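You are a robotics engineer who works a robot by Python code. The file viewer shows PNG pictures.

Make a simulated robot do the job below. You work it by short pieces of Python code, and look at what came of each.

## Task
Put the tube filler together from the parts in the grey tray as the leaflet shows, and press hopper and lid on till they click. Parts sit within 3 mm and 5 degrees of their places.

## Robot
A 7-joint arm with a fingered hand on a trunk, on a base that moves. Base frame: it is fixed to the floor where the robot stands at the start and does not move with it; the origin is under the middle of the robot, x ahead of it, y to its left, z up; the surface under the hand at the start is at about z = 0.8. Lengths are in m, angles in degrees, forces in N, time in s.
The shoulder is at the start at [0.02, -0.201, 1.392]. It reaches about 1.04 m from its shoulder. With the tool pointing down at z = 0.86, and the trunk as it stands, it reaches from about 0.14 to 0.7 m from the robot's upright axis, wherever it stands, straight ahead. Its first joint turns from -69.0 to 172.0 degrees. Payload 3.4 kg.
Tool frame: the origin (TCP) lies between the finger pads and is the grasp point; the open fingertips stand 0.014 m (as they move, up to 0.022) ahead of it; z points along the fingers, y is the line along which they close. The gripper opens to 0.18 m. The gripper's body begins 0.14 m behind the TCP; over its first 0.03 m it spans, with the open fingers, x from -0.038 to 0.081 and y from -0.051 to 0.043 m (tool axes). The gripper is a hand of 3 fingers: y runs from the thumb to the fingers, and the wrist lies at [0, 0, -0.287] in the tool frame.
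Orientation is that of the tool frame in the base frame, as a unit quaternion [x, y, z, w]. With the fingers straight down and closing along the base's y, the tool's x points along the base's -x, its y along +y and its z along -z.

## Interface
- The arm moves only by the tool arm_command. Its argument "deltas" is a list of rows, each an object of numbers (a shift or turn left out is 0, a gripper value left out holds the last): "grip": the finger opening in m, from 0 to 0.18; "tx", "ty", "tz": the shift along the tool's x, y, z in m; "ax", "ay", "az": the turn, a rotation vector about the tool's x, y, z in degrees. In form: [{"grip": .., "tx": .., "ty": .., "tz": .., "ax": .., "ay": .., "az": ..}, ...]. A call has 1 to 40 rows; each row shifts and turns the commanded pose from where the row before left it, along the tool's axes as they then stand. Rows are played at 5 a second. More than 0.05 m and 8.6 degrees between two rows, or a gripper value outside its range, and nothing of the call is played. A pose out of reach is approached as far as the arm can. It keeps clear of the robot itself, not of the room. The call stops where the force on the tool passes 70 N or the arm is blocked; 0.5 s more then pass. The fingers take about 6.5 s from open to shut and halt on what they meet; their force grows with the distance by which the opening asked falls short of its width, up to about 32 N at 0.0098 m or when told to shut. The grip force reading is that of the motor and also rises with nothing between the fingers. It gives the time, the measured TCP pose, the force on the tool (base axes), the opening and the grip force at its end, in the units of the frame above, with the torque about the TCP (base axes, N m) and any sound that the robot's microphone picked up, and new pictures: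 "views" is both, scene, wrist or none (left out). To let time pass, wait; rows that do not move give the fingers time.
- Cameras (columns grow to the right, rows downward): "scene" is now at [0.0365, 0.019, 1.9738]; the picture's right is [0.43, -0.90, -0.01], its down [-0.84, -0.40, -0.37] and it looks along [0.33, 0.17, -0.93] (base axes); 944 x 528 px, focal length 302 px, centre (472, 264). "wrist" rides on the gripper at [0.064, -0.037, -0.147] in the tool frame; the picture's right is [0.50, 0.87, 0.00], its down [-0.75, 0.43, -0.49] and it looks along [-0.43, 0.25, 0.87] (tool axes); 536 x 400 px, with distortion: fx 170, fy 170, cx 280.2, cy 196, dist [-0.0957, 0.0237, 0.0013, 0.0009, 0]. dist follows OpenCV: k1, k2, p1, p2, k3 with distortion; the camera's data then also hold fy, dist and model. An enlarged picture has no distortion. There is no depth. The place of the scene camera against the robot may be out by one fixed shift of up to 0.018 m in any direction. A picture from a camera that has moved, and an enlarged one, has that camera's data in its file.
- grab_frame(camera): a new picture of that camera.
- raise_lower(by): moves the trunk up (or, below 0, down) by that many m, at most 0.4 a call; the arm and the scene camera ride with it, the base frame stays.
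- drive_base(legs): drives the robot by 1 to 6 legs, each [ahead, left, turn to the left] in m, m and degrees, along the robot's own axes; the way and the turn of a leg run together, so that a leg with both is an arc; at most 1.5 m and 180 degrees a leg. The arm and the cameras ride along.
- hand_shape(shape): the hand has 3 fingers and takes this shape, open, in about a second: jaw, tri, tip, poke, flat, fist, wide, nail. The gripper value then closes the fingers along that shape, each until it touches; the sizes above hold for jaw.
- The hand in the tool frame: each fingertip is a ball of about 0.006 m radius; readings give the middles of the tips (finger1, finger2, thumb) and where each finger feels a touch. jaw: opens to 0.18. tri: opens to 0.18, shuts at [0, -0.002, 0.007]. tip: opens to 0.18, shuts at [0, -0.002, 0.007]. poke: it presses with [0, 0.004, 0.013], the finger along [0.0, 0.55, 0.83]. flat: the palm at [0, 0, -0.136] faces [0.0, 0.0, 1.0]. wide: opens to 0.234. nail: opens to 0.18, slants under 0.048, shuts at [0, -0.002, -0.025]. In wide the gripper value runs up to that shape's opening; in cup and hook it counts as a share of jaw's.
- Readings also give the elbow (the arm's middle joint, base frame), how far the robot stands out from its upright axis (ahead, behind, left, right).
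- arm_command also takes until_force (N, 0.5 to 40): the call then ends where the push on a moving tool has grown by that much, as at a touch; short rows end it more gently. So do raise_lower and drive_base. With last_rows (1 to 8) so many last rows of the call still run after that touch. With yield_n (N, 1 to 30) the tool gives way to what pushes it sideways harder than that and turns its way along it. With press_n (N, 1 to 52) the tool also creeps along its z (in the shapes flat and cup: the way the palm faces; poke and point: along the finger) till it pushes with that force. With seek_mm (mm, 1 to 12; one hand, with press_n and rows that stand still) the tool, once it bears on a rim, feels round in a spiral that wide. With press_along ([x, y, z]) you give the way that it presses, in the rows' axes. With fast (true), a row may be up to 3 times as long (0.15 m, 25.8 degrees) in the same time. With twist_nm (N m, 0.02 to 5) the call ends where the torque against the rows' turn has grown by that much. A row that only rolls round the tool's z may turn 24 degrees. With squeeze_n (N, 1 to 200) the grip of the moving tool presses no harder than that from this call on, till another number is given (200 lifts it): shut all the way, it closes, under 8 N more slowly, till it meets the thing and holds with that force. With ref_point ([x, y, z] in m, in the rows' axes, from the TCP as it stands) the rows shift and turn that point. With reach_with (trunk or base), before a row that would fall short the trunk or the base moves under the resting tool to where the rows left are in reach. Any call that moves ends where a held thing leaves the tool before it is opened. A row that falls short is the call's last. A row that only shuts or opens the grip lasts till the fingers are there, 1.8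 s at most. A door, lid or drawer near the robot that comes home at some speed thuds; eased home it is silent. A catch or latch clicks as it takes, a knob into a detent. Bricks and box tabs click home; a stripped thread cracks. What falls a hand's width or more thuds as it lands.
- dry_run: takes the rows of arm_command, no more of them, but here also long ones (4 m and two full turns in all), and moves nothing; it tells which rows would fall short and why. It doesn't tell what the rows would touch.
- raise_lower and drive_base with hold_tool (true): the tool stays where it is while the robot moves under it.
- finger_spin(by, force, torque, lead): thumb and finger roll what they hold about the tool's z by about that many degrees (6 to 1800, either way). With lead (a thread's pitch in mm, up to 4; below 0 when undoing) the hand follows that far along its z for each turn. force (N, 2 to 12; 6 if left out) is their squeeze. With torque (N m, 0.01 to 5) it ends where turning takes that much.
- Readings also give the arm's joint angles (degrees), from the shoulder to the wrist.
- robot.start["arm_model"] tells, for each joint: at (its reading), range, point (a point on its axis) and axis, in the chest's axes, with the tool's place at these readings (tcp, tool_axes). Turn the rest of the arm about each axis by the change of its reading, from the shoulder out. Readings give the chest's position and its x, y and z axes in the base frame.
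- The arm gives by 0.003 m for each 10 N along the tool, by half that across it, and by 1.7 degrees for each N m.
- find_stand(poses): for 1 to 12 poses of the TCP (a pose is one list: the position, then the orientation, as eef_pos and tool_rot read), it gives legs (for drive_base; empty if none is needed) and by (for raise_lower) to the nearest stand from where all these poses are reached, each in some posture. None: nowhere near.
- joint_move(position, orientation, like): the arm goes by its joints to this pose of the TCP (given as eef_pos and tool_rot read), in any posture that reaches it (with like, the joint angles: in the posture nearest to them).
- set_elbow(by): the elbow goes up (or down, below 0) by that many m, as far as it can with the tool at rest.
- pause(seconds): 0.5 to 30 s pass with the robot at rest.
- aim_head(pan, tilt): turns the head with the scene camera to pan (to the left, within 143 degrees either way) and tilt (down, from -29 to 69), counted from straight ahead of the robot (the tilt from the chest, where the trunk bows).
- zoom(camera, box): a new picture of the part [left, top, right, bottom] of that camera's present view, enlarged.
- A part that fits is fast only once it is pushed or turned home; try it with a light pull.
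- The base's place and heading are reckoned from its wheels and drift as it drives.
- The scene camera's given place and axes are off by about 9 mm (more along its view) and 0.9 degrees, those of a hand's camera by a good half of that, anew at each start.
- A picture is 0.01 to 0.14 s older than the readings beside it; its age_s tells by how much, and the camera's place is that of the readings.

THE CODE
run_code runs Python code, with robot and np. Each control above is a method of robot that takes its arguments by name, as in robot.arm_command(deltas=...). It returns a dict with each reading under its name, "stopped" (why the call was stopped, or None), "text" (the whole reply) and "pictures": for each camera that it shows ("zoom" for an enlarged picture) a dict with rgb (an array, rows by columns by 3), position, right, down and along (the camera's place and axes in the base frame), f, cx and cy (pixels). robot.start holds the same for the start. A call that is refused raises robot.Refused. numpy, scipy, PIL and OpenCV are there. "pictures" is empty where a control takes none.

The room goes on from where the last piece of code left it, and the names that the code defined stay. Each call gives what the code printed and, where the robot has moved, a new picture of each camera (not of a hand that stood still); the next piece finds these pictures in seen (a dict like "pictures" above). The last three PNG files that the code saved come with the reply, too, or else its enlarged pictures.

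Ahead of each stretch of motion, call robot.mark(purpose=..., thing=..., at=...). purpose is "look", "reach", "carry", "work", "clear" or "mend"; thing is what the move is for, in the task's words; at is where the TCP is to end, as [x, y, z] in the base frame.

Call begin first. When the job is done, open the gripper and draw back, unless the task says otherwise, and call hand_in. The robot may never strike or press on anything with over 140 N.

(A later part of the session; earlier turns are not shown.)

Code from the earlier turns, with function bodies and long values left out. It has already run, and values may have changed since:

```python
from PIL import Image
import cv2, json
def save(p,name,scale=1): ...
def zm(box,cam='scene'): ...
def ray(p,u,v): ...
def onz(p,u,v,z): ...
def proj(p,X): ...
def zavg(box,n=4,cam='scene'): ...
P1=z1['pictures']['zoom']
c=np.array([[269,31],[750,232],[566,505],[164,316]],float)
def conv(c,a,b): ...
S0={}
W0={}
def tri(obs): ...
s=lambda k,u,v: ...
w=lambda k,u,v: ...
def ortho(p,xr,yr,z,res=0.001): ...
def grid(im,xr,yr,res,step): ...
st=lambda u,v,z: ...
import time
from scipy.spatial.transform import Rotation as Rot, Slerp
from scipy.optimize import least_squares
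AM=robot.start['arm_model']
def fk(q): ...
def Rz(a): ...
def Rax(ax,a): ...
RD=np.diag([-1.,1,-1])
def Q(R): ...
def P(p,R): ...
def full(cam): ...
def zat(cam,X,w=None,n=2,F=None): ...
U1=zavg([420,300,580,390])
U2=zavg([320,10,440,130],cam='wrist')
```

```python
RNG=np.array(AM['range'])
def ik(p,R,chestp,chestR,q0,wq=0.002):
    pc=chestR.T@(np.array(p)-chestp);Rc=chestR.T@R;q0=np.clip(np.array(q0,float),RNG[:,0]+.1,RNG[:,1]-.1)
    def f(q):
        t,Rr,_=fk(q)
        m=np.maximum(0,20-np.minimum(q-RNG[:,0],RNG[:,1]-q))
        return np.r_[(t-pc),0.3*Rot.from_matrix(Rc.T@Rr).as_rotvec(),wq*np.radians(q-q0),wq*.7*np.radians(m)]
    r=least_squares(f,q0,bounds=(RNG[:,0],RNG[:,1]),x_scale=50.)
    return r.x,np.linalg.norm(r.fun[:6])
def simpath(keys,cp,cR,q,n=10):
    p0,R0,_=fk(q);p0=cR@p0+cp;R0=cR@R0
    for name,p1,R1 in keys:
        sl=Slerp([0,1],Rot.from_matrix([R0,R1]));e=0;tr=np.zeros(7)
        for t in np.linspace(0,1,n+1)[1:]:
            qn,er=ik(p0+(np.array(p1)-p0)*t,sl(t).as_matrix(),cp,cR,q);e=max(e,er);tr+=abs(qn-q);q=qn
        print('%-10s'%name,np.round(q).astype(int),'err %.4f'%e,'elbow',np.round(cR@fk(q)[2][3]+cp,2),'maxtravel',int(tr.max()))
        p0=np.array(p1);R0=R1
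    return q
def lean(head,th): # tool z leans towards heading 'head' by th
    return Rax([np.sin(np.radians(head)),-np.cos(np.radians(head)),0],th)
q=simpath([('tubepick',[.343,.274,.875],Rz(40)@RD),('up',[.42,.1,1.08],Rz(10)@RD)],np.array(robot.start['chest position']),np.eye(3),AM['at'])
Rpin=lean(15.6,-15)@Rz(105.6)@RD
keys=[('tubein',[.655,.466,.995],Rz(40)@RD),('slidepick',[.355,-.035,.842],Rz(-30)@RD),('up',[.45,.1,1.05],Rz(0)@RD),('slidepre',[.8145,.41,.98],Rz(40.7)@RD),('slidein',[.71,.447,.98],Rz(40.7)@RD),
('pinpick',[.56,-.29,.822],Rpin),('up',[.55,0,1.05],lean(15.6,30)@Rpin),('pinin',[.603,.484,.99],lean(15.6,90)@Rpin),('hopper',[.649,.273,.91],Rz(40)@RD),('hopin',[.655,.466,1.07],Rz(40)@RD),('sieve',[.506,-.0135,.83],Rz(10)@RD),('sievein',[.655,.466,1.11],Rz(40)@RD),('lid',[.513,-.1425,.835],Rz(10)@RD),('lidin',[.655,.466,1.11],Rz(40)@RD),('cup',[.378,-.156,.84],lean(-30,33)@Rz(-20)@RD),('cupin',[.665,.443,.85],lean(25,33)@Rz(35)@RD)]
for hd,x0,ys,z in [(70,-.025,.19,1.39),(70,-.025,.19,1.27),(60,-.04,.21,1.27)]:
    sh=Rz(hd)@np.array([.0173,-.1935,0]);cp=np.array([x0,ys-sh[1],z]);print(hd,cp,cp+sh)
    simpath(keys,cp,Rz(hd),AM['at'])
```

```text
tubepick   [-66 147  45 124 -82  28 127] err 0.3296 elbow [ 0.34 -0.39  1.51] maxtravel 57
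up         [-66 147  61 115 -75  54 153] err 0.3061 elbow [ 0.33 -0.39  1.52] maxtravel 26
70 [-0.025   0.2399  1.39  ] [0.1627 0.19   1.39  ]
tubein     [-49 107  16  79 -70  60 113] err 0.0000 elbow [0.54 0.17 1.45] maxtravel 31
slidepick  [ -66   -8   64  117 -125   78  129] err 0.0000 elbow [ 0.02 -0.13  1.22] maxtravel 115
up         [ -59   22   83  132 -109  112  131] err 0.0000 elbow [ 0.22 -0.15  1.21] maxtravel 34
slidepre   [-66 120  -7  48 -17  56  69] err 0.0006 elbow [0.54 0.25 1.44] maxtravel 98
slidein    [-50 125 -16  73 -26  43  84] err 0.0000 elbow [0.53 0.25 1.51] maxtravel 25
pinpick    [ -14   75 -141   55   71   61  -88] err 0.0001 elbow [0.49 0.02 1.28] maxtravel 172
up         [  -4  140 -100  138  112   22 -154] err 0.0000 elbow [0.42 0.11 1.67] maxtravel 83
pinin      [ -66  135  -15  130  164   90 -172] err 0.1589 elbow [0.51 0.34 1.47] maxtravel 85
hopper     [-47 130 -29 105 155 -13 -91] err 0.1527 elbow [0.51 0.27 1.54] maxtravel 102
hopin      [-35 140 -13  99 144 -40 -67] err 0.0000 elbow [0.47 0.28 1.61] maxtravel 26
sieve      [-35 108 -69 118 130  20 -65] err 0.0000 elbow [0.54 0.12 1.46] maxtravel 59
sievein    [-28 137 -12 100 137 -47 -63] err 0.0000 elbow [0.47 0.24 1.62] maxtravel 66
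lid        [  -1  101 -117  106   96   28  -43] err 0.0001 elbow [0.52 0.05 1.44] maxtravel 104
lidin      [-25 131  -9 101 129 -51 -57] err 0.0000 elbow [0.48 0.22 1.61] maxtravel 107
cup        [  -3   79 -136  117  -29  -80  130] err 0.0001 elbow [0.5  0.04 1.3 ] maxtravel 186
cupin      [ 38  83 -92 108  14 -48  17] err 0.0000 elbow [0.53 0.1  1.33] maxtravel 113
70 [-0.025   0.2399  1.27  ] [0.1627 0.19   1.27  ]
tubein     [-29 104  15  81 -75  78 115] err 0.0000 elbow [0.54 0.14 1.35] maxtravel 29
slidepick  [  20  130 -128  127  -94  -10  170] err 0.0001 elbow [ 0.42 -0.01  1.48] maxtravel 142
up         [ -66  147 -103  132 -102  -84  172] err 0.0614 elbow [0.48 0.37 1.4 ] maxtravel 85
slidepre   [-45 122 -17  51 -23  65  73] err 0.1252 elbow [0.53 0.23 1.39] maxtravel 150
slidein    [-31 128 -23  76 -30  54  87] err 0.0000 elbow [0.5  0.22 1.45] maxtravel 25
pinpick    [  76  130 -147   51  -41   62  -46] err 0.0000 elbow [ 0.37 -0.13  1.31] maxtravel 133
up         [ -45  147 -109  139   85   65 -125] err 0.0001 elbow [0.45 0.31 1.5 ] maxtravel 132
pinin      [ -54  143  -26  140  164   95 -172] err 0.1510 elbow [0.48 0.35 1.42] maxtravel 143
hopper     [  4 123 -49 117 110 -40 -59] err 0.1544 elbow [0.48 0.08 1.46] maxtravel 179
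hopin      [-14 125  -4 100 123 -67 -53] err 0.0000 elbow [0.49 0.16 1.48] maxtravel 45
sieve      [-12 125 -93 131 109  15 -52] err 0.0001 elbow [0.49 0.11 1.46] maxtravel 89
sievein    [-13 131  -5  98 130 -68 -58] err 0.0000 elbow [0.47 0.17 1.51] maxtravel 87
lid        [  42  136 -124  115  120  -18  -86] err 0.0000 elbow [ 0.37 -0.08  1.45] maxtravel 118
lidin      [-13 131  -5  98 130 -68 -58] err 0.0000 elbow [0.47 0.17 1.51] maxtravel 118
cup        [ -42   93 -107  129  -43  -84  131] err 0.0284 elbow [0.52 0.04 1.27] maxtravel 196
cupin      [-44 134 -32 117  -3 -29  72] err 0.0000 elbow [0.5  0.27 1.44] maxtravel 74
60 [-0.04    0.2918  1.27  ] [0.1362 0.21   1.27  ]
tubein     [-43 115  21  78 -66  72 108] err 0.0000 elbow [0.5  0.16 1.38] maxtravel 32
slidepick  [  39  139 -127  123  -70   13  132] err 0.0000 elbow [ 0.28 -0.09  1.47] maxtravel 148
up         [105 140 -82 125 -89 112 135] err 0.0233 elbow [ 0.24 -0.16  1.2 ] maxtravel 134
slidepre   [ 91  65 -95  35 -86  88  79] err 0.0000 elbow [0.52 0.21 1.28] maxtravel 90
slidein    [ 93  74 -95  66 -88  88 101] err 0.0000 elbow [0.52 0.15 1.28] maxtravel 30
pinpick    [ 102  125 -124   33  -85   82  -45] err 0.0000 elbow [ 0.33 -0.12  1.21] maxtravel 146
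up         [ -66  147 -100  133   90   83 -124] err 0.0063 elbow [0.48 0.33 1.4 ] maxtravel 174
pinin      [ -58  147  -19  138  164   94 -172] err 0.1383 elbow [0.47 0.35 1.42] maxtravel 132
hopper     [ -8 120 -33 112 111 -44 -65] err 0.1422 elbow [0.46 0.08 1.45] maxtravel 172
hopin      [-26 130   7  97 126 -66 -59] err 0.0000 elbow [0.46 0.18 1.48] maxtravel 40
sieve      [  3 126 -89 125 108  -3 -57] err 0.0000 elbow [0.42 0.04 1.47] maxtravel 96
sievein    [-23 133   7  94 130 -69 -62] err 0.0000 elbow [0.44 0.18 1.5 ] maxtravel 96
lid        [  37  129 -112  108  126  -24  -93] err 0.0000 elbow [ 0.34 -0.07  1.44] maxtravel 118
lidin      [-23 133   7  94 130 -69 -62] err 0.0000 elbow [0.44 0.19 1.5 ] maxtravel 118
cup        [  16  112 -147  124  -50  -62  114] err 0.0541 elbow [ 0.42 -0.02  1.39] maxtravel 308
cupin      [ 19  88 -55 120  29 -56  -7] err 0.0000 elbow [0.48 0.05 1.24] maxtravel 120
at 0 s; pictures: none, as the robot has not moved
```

```python
QN=np.array([95,50,-95,80,-88,88,60.])
def ik(p,R,chestp,chestR,q0,wq=0.002):
    pc=chestR.T@(np.array(p)-chestp);Rc=chestR.T@R;q0=np.clip(np.array(q0,float),RNG[:,0]+.1,RNG[:,1]-.1)
    def f(q):
        t,Rr,_=fk(q)
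        m=np.maximum(0,20-np.minimum(q-RNG[:,0],RNG[:,1]-q))
        return np.r_[(t-pc),0.3*Rot.from_matrix(Rc.T@Rr).as_rotvec(),wq*np.radians(q-q0),wq*.7*np.radians(m),wq*.6*np.radians(q-QN)[[0,2]]]
    r=least_squares(f,q0,bounds=(RNG[:,0],RNG[:,1]),x_scale=50.)
    return r.x,np.linalg.norm(r.fun[:6])
for hd,x0,ys,z in [(60,-.03,.21,1.29),(50,-.04,.22,1.29),(0,.03,.16,1.29)]:
    sh=Rz(hd)@np.array([.0173,-.1935,0]);cp=np.array([x0,ys-sh[1],z]);print(hd,cp,cp+sh)
    q,e=ik([.343,.274,1.],Rz(40)@RD,cp,Rz(hd),QN)
    simpath([('tubepick',[.343,.274,.875],Rz(40)@RD)]+keys,cp,Rz(hd),q)
```

```text
60 [-0.03    0.2918  1.29  ] [0.1462 0.21   1.29  ]
tubepick   [  80  105 -110  142 -112   70  150] err 0.0018 elbow [ 0.44 -0.04  1.3 ] maxtravel 22
tubein     [ 94  76 -96  79 -88  87 113] err 0.0000 elbow [0.52 0.13 1.3 ] maxtravel 62
slidepick  [  59  147 -128  121  -92   30  145] err 0.0000 elbow [ 0.21 -0.14  1.44] maxtravel 70
up         [ 94 143 -83 127 -86  99 134] err 0.0200 elbow [ 0.22 -0.17  1.28] maxtravel 123
slidepre   [ 90  67 -96  39 -85  86  81] err 0.0000 elbow [0.53 0.19 1.29] maxtravel 87
slidein    [ 92  75 -97  68 -87  85 103] err 0.0000 elbow [0.53 0.14 1.29] maxtravel 28
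pinpick    [ 106  127 -122   34  -91   82  -45] err 0.0000 elbow [ 0.33 -0.12  1.22] maxtravel 147
up         [ -66  147  -97  135   92   80 -126] err 0.0028 elbow [0.49 0.33 1.42] maxtravel 185
pinin      [ -62  147  -17  137  164   97 -172] err 0.1405 elbow [0.48 0.36 1.42] maxtravel 126
hopper     [ 29 105 -56 114  92 -61 -57] err 0.1427 elbow [0.46 0.   1.37] maxtravel 166
hopin      [ 97  77 -89 101  93 -98 -46] err 0.0000 elbow [0.52 0.13 1.31] maxtravel 67
sieve      [  87  143 -121  125   72  -63  -54] err 0.0000 elbow [ 0.22 -0.17  1.29] maxtravel 65
sievein    [ 102   76  -89  100   95 -102  -46] err 0.0000 elbow [0.52 0.13 1.32] maxtravel 66
lid        [  85  147 -118  110   83  -60  -77] err 0.0000 elbow [ 0.19 -0.17  1.31] maxtravel 70
lidin      [ 101   76  -88  100   95 -102  -46] err 0.0000 elbow [0.52 0.13 1.32] maxtravel 70
cup        [  13  105 -147  123  -47  -67  117] err 0.0578 elbow [ 0.45 -0.02  1.37] maxtravel 206
cupin      [  71   87 -112  120   26  -54   -1] err 0.0000 elbow [0.5  0.06 1.27] maxtravel 117
50 [-0.04    0.3311  1.29  ] [0.1193 0.22   1.29  ]
tubepick   [  83  100 -110  139 -110   71  141] err 0.0000 elbow [ 0.39 -0.06  1.29] maxtravel 19
tubein     [ 93  66 -97  74 -87  87 108] err 0.0000 elbow [0.5  0.15 1.3 ] maxtravel 64
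slidepick  [  77  147 -119  117  -97   53  140] err 0.0000 elbow [ 0.1  -0.16  1.35] maxtravel 81
up         [ 88 132 -82 122 -85  95 131] err 0.0000 elbow [ 0.2  -0.16  1.3 ] maxtravel 42
slidepre   [ 89  53 -95  27 -85  87  74] err 0.0000 elbow [0.51 0.23 1.28] maxtravel 95
slidein    [ 91  64 -97  62 -86  85  98] err 0.0000 elbow [0.5  0.16 1.29] maxtravel 35
pinpick    [ 126  111 -140   17  -91   83  -53] err 0.0002 elbow [ 0.35 -0.08  1.2 ] maxtravel 150
up         [ 96 139 -85 108 -92  85   3] err 0.0000 elbow [ 0.16 -0.16  1.27] maxtravel 91
pinin      [ 108   42 -147  129 -164  102  141] err 0.0196 elbow [0.49 0.28 1.36] maxtravel 137
hopper     [  90   89 -104   86  -89   75   96] err 0.0000 elbow [0.44 0.   1.29] maxtravel 75
hopin      [ 99  65 -93  73 -87  96 108] err 0.0000 elbow [0.5  0.15 1.32] maxtravel 24
sieve      [  90  129 -117   98  -94   64  100] err 0.0000 elbow [ 0.22 -0.15  1.28] maxtravel 63
sievein    [102  64 -92  72 -88 100 108] err 0.0000 elbow [0.5  0.15 1.33] maxtravel 64
lid        [  97  136 -115   81  -92   70   77] err 0.0000 elbow [ 0.18 -0.16  1.25] maxtravel 71
lidin      [102  64 -91  72 -88 100 108] err 0.0000 elbow [0.5  0.15 1.33] maxtravel 71
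cup        [  66  147 -126  120 -147   28  172] err 0.0265 elbow [ 0.11 -0.15  1.4 ] maxtravel 82
cupin      [  87   77 -113  102 -131   49  151] err 0.0118 elbow [0.48 0.07 1.28] maxtravel 70
0 [0.03   0.3535 1.29  ] [0.0473 0.16   1.29  ]
tubepick   [  83   42 -105  125 -105   77  136] err 0.0000 elbow [ 0.35 -0.07  1.25] maxtravel 16
tubein     [ 91   1 -95  47 -85  87  96] err 0.0000 elbow [0.43 0.19 1.3 ] maxtravel 78
slidepick  [  81   88 -108  115 -102   66  149] err 0.0000 elbow [ 0.09 -0.22  1.28] maxtravel 87
up         [ 98  66 -93 113 -85  93 136] err 0.0000 elbow [ 0.23 -0.18  1.32] maxtravel 26
slidepre   [  90  -12 -147    4  -32   80   63] err 0.0462 elbow [0.42 0.26 1.26] maxtravel 108
slidein    [  96   -7 -124   28  -56   80   80] err 0.0399 elbow [0.43 0.23 1.31] maxtravel 23
pinpick    [  72   41 -113    2  -67   83  -54] err 0.0056 elbow [ 0.34 -0.07  1.19] maxtravel 133
up         [ 98  76 -94 101 -90  78  10] err 0.0000 elbow [ 0.17 -0.2   1.31] maxtravel 99
pinin      [ 106   -9 -134  114 -164   87  141] err 0.0002 elbow [0.41 0.24 1.38] maxtravel 130
hopper     [ 85  26 -97  66 -90  80  91] err 0.0000 elbow [0.41 0.02 1.26] maxtravel 74
hopin      [ 97   0 -94  46 -82  92  95] err 0.0000 elbow [0.43 0.19 1.34] maxtravel 25
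sieve      [  81   67 -104   90  -94   67  105] err 0.0000 elbow [ 0.22 -0.18  1.26] maxtravel 66
sievein    [100   0 -93  44 -81  95  94] err 0.0000 elbow [0.43 0.19 1.36] maxtravel 67
lid        [  80   73 -104   77  -87   67   84] err 0.0000 elbow [ 0.19 -0.2   1.26] maxtravel 72
lidin      [100   0 -93  44 -81  95  94] err 0.0000 elbow [0.43 0.19 1.36] maxtravel 72
cup        [  81  103 -114  124 -144   48  157] err 0.0000 elbow [-0.01 -0.22  1.29] maxtravel 103
cupin      [  80   19 -102   84 -125   51  134] err 0.0000 elbow [0.41 0.06 1.22] maxtravel 83
at 0 s; pictures: none, as the robot has not moved
```

```python
W0['pin']=zat('wrist',[.55,-.29,.815],n=4);W0['slide']=zat('wrist',[.355,-.03,.83],n=4);W0['cup']=zat('wrist',[.42,-.15,.83],n=4);W0['hop']=zat('wrist',[.65,.3,.87],n=4)
st0=robot.start
robot.mark(purpose='reach',thing='tube',at=[0.343,0.274,0.875])
r=robot.drive_base(legs=[[0.037,0.32,0]]);print(r['text'])
if not r['stopped']:
    W1={k:zat('wrist',X,w=wd) for k,X,wd in [('slide',[.355,0.03,.83],100),('cup',[.42,-.13,.83],100),('sieve',[.51,-.07,.83],90),('hop',[.65,.33,.87],90),('pin',[.53,-.26,.815],90),('tube',[.345,.22,.85],90)]}
    W1['full']=full('wrist');st1=r
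    S1={k:zat('scene',X) for k,X in [('stand',[.65,.39,.9]),('tray',[.44,-.08,.83]),('tube',[.35,.17,.83])]}
    S1['poster']=zat('scene',[.87,1.0,1.25],w=200)
    r=robot.raise_lower(by=-0.1);print(r['text'])
```

```text
time: 2.8
eef_pos: [0.4551, -0.0012, 1.2132]
tool_rot: [0.0, 1.0, 0.0, -0.001]
ft_force: [0.0, -0.3, 0.7]
wrist_torque: [-0.04, -0.02, 0.0]
finger_gap: 0.1799
finger_force: 0.2
shape: jaw
fingertips: [[0.0826, 0.0481, 0.0069], [-0.0824, 0.0482, 0.0071], [-0.0001, -0.096, 0.0067]]
joint angles: [-25.3, 118.9, 26.0, 110.3, -66.5, 79.3, 120.9]
elbow: [0.1708, -0.2025, 1.5584]
trunk travel left (down, up): [-0.498, 0.045]
robot x, y, heading: [0.0398, 0.3285, 0.0]
stands out: [0.509, 0.262, 0.247, 0.624]
chest position: [0.0414, 0.3194, 1.3914]
chest axes: [[1.0, 0.0007, -0.0032], [-0.0007, 1.0, 0.0051], [0.0032, -0.0051, 1.0]]
head pan, tilt: [25.7, 68.1]
time: 4.6
eef_pos: [0.4562, -0.0023, 1.1146]
tool_rot: [0.0, 1.0, 0.001, -0.001]
ft_force: [0.2, 0.2, 0.4]
wrist_torque: [0.02, 0.0, 0.01]
finger_gap: 0.1799
finger_force: 0.1
shape: jaw
fingertips: [[0.0826, 0.0481, 0.0069], [-0.0824, 0.0482, 0.0071], [-0.0001, -0.096, 0.0067]]
joint angles: [-13.6, 133.7, 4.5, 112.3, -53.0, 64.3, 111.3]
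elbow: [0.1634, -0.1529, 1.5419]
trunk travel left (down, up): [-0.398, 0.145]
robot x, y, heading: [0.0399, 0.3251, -0.3]
stands out: [0.509, 0.263, 0.247, 0.568]
chest position: [0.0461, 0.3195, 1.2906]
chest axes: [[0.9998, 0.0007, -0.0177], [-0.0006, 1.0, 0.0049], [0.0177, -0.0049, 0.9998]]
head pan, tilt: [25.7, 68.1]
at 5 s; pictures: scene, wrist, 146_zoom.png, 148_zoom.png, 149_zoom.png
```

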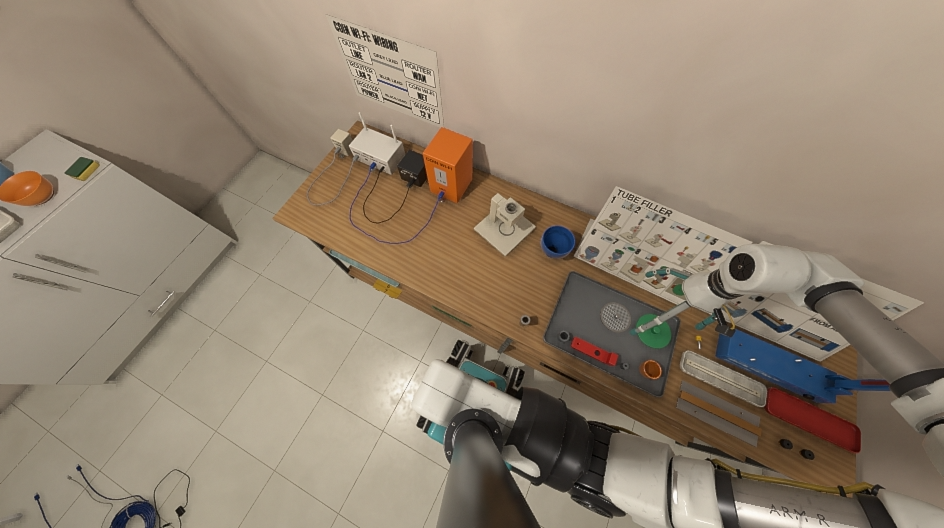

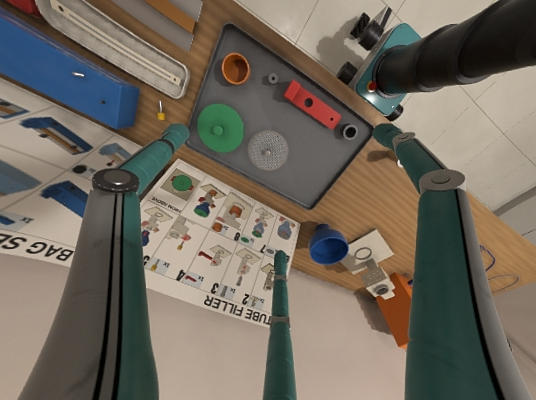

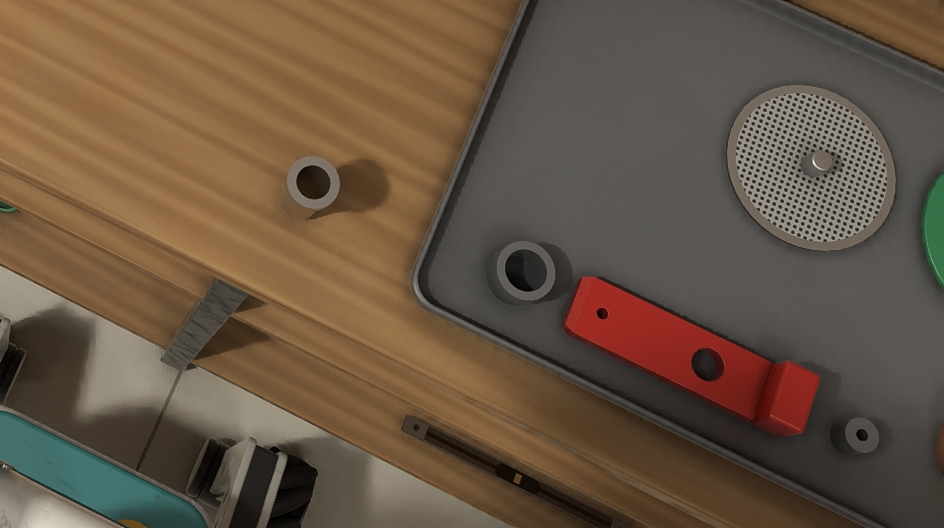

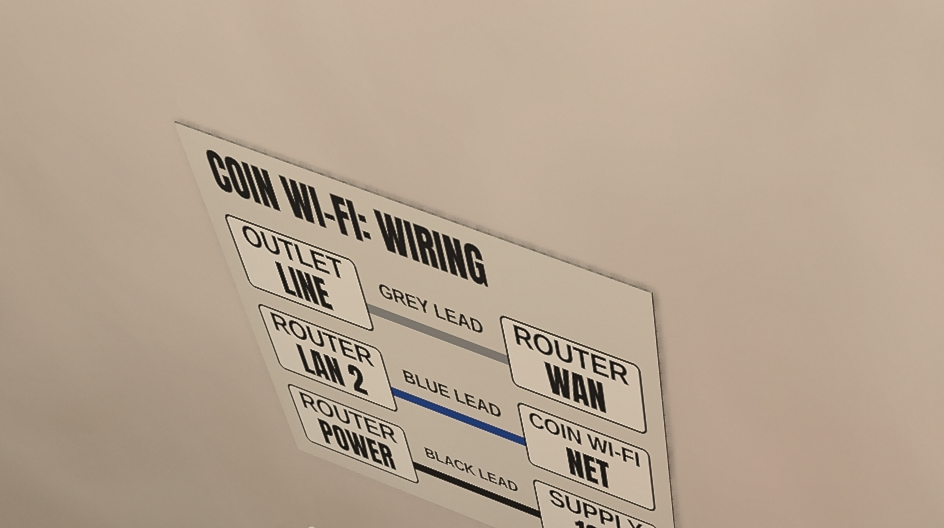

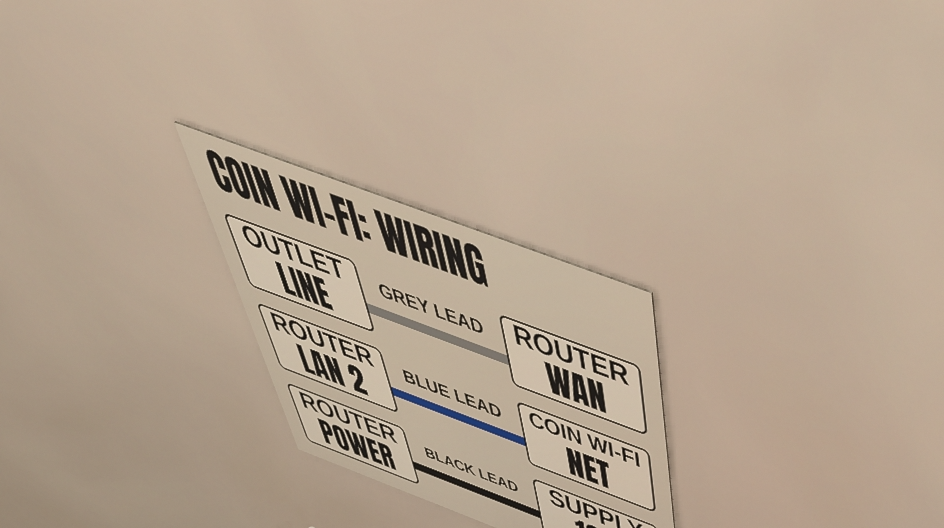

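```python
st2=r;LAST=r
PICS=[]
def reg(p,cam,shot,stn):
    p['cam']=cam;p['shot']=shot;p['stn']=stn;p['edges']={};PICS.append(p);return p
for k in ['tube','slide','stand','tray']: reg(S0[k],'scene','s0',0)
for k in ['a','b','c','leaf']: reg(W0[k],'wrist','w0',0)
for k in ['stand','tray','tube']: reg(S1[k],'scene','s1',1)
for k in ['slide','cup','sieve','hop']: reg(W1[k],'wrist','w1',1)
W2={k:reg(zat('wrist',X,w=wd),'wrist','w2',1) for k,X,wd in [('slide',[.355,0.03,.83],120),('cup',[.38,-.13,.83],90),('sieve',[.51,-.07,.83],110),('hop',[.65,.37,.89],100),('pin',[.53,-.26,.815],90)]}
S2={k:reg(zat('scene',X),'scene','s2',1) for k,X in [('stand',[.65,.39,.9]),('tray',[.44,-.12,.83]),('tube',[.35,.17,.83])]}
LM={'tubeholder':([.3583,.1336,.8427],[.013,.018]),'pinholder':([.3546,-.0803,.8363],[.0035,.010]),'small':([.3574,.0799,.829],[.0036]),'big':([.3563,.0121,.829],[.010]),
'cup':([.3776,-.156,.8468],[.0245,.027]),'sieve':([.5057,-.0135,.817],[.047,.052]),'hopper':([.6494,.2732,.914],[.054,.057]),'collar':([.6557,.466,.982],[.017,.021]),'tube':([.3429,.2742,.875],[.0103,.016])}
LM={k:[np.array(a),np.array(b)] for k,(a,b) in LM.items()}
CAL={'wrist':np.zeros(6),'scene':np.zeros(6)};STN={0:np.zeros(3)};SHOT={}
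def cor(p,CAL_=None,STN_=None,SHOT_=None):
    C=(CAL_ or CAL)[p['cam']];S=(STN_ or STN).get(p.get('stn',1));H=(SHOT_ or SHOT).get(p.get('shot'))
    R=np.stack([p['right'],p['down'],p['along']],1);o=np.array(p['position'])
    if H is not None: C=C+H
    o=o+R@C[:3];R=R@Rot.from_rotvec(C[3:]).as_matrix()
    if S is not None:
        Z=Rz(np.degrees(S[2]));o=Z@o+[S[0],S[1],0];R=Z@R
    q=dict(p);q.update(position=o,right=R[:,0],down=R[:,1],along=R[:,2]);return q
from scipy.ndimage import map_coordinates,gaussian_filter
def samp(im,uv):
    sh=uv.shape[:-1];uv=uv.reshape(-1,2)
    return np.stack([map_coordinates(im[...,c],[uv[:,1]-.5,uv[:,0]-.5],order=1,mode='nearest') for c in range(3)],-1).reshape(sh+(3,))
def sm(p,s=.7): return gaussian_filter(p['rgb'].astype(float),(s,s,0))
def circ(c,r,n=72):
    a=np.linspace(0,2*np.pi,n,endpoint=False);return np.array(c)+r*np.stack([np.cos(a),np.sin(a),0*a],1)
def normals(uv):
    t=np.roll(uv,-1,0)-np.roll(uv,1,0);t/=np.linalg.norm(t,axis=1)[:,None];return np.stack([t[:,1],-t[:,0]],1)
def findc(p,name,search=20,band=2.0):
    c,rs=LM[name];q=cor(p);H,W=p['rgb'].shape[:2]
    if (c-q['position'])@q['along']<0.03: return
    uvs=[proj(q,circ(c,r)) for r in rs];u=uvs[-1]
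    if u.min()<3 or u[:,0].max()>W-3 or u[:,1].max()>H-3: return
    im=sm(p,.9);U=np.vstack(uvs);N=np.vstack([normals(u) for u in uvs])
    g=np.arange(-search,search+.1,1.);D=np.stack(np.meshgrid(g,g),-1).reshape(-1,2)
    sc=np.sqrt(np.linalg.norm(samp(im,U[None]+D[:,None]+N)-samp(im,U[None]+D[:,None]-N),axis=-1)).mean(1)
    d=D[sc.argmax()];im=sm(p,.6);out=[]
    for u in uvs:
        n=normals(u);t=np.arange(-band,band+.01,.1);X=(u+d)[:,None]+t[None,:,None]*n[:,None]
        G=np.linalg.norm(samp(im,X+.6*n[:,None])-samp(im,X-.6*n[:,None]),axis=-1);k=G.argmax(1)
        ok=(k>0)&(k<len(t)-1)&(G.max(1)>7);out.append(X[np.arange(len(u)),k][ok])
    p['edges'][name]=out;return d
def sheet(items,name,size=200,cols=8):
    T=[]
    for p,k in items:
        E=np.vstack(p['edges'][k]);c=(E.max(0)+E.min(0))/2;h=(E.max(0)-E.min(0)).max()*.7;s=size/(2*h)
        M=np.array([[s,0,-(c[0]-h-.5)*s-.5],[0,s,-(c[1]-h-.5)*s-.5]]);t=cv2.warpAffine(p['rgb'],M,(size,size),flags=cv2.INTER_CUBIC)
        for e in (E-c+h)*s: cv2.circle(t,(int(e[0]),int(e[1])),0 if size<300 else 1,(0,255,0),-1)
        cv2.putText(t,p['shot']+' '+k,(2,12),0,.4,(255,255,0));T.append(t)
    cols=min(cols,len(T))
    while len(T)%cols:T.append(np.zeros_like(T[0]))
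    Image.fromarray(np.vstack([np.hstack(T[i:i+cols]) for i in range(0,len(T),cols)])).save(name)
items=[];done=set()
for p in PICS:
    for k in LM:
        if (p['shot'],k) in done: continue
        if k=='tube' and p['cam']=='wrist': continue
        if k=='collar' and p['shot']=='w0': continue
        d=findc(p,k,search=14 if k=='small' else 22)
        if d is not None: items.append((p,k));done.add((p['shot'],k))
sheet(items,'a.png',size=190,cols=9)
```

```text
at 5 s; pictures: a.png
```

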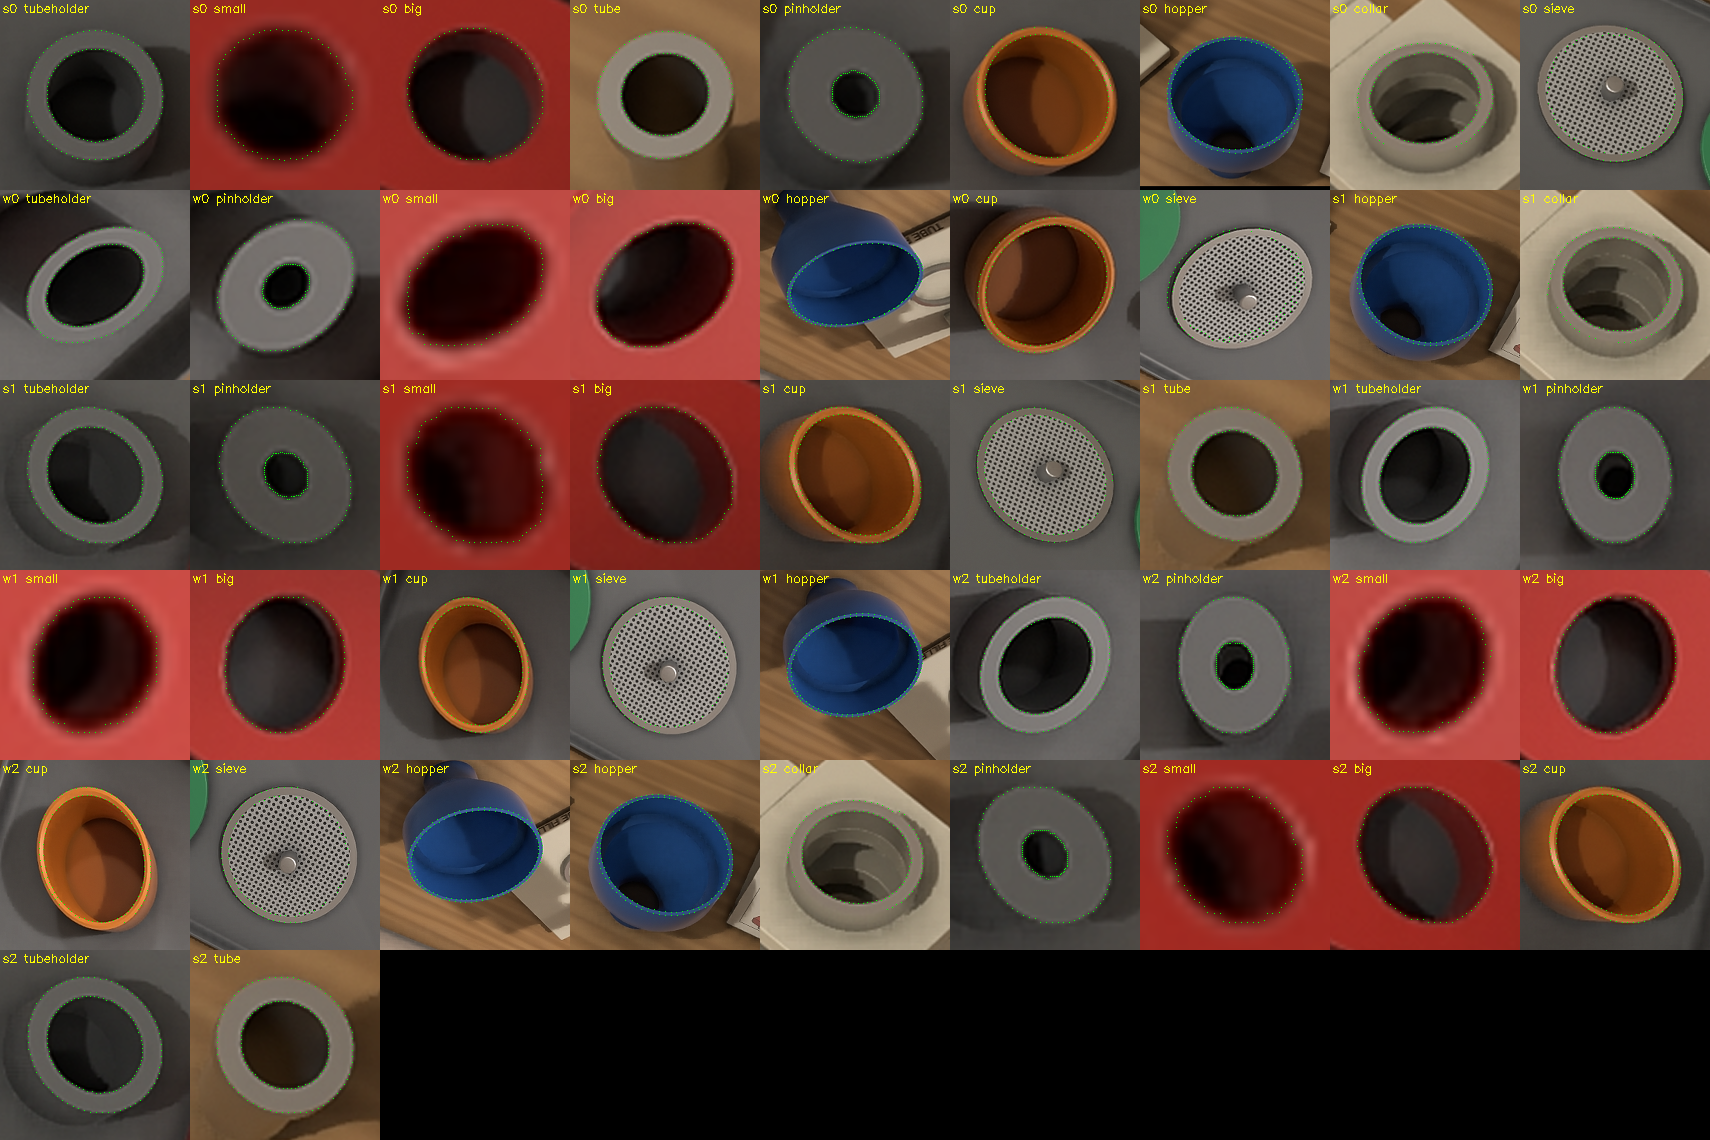

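```python
def rays(q,E):
    x=(E[:,0]-q['cx'])/q['f'];y=(E[:,1]-q['cy'])/q['f']
    return x[:,None]*q['right']+y[:,None]*q['down']+q['along']
def cres(q,E,c,r,nrm=np.array([0,0,1.])):
    if len(E)==0: return np.zeros(0)
    D=rays(q,E);X=q['position']+D*(((c-q['position'])@nrm)/(D@nrm))[:,None]-c;X/=np.linalg.norm(X,axis=1)[:,None]
    a=proj(q,c+r*X);t=proj(q,c+r*X+1e-4*np.cross(nrm,X))-a;t/=np.linalg.norm(t,axis=1)[:,None]
    return (E-a)[:,0]*t[:,1]-(E-a)[:,1]*t[:,0]
def lres(q,E,A,B):
    if len(E)==0: return np.zeros(0)
    a,b=proj(q,[A,B]);t=(b-a)/np.linalg.norm(b-a);return (E-a)[:,0]*t[1]-(E-a)[:,1]*t[0]
MOD={}   # name -> [params, fn(params)->dict of primitives, prior sigma]
def rob(r,s=.5): return np.sign(r)*s*np.sqrt(np.log1p((r/s)**2))
def pres(q,E,pr):
    if pr[0]=='c': return cres(q,E,*pr[1:])
    if pr[0]=='l': return lres(q,E,*pr[1:])
    if pr[0]=='p': return (proj(q,pr[1])-E).ravel()
def ba(extra=None,sp=.0004,sr=.0012,verbose=True):
    shots=sorted({p['shot'] for p in PICS if p['edges']})
    for s_ in shots: SHOT.setdefault(s_,np.zeros(6))
    V=[CAL['wrist'],CAL['scene']]+list(STN.values())+[SHOT[s_] for s_ in shots]+[a for k in LM for a in LM[k]]+[MOD[k][0] for k in MOD]
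    x0=np.concatenate(V);ix=np.cumsum([0]+[len(v) for v in V]);M0={k:MOD[k][0].copy() for k in MOD}
    def f(x,rep=False):
        for i,v in enumerate(V): v[:]=x[ix[i]:ix[i+1]]
        out=[CAL['wrist']/np.r_[[.004]*3,[.008]*3],CAL['scene']/np.r_[[.013]*3,[.015]*3],(x-x0)/.05]
        out+=[v/np.array([.01,.01,.01]) for v in STN.values()]+[SHOT[s_]/np.r_[[sp]*3,[sr]*3]/(3 if s_[0]=='s' else 1) for s_ in shots]
        PR={k:MOD[k][1](MOD[k][0]) for k in MOD}
        for p in PICS:
            if not p['edges']: continue
            q=cor(p)
            for k,Es in p['edges'].items():
                if k in LM: rr=np.concatenate([cres(q,E,LM[k][0],r_) for E,r_ in zip(Es,LM[k][1])])
                elif k in MOD: rr=np.concatenate([pres(q,E,PR[k][j]) for j,E in Es.items()])
                else: continue
                out.append(rob(rr)/.8)
                if rep and np.median(abs(rr))>.35: print('poor',p['shot'],k,np.median(abs(rr)).round(2))
        if extra: out.append(extra())
        return np.concatenate(out)
    r=least_squares(f,x0,x_scale=.001,max_nfev=25,method='trf');f(r.x,True)
    sd=np.sqrt(np.diag(np.linalg.inv(r.jac.T@r.jac)));SD={id(v):sd[ix[i]:ix[i+1]] for i,v in enumerate(V)}
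    if verbose:
        for k in CAL: print(k,CAL[k],SD[id(CAL[k])])
        print('stn',STN)
        for s_ in shots[-12:]: print(s_,(SHOT[s_]*1000).round(1),end='; ')
        print()
        for k in LM: print(k,LM[k][0],LM[k][1],SD[id(LM[k][0])])
        for k in MOD: print(k,MOD[k][0],SD[id(MOD[k][0])][:4])
t=time.time();ba(verbose=False)
for p,k in items: findc(p,k,search=2,band=1.5)
ba();print(time.time()-t)
save(W2['hop'],'a.png',2.5);save(S2['stand'],'b.png',2)
```

```text
poor s0 sieve 0.45
poor w0 sieve 3.39
poor s1 sieve 0.39
poor w1 sieve 0.71
poor w2 sieve 0.55
wrist [-0.0012  0.0003  0.0006  0.0015 -0.0048 -0.0027] [0.0037 0.0037 0.0037 0.0012 0.0033 0.0057]
scene [-0.0118  0.0031 -0.007   0.0055  0.0099 -0.0011] [0.0045 0.0047 0.0049 0.0023 0.0033 0.0063]
stn {0: array([0.0006, 0.0042, 0.0028])}
s0 [ 1.2 -0.5 -0.3  0.1 -0.   0.3]; s1 [-0.7  0.2 -0.1  0.1  0.3 -0.2]; s2 [-0.6  0.4  0.3  0.1  0.1 -0.2]; w0 [ 0.1 -0.1  0.1  0.6 -0.  -0.1]; w1 [-0.2 -0.1 -0.   0.8 -0.5  0.1]; w2 [ 0.   0.2 -0.  -1.4  0.4  0. ]; 
tubeholder [0.3622 0.1386 0.8371] [0.0129 0.0181] [0.0039 0.0038 0.0044]
pinholder [ 0.3585 -0.0775  0.8332] [0.0035 0.0101] [0.0038 0.0038 0.0045]
small [0.3612 0.0844 0.8239] [0.0035] [0.0038 0.0038 0.0045]
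big [0.36   0.0161 0.824 ] [0.01] [0.0038 0.0037 0.0045]
cup [ 0.3824 -0.1533  0.8452] [0.025  0.0282] [0.0039 0.0038 0.0044]
sieve [ 0.5104 -0.0097  0.815 ] [0.0473 0.0537] [0.0038 0.0039 0.0045]
hopper [0.658  0.2824 0.9075] [0.0551 0.0583] [0.0044 0.0044 0.0043]
collar [0.666  0.4785 0.9748] [0.0171 0.0211] [0.0051 0.0048 0.0041]
tube [0.3461 0.2805 0.8753] [0.0104 0.0161] [0.0042 0.004  0.0044]
24.443536043167114
at 5 s; pictures: a.png, b.png
```

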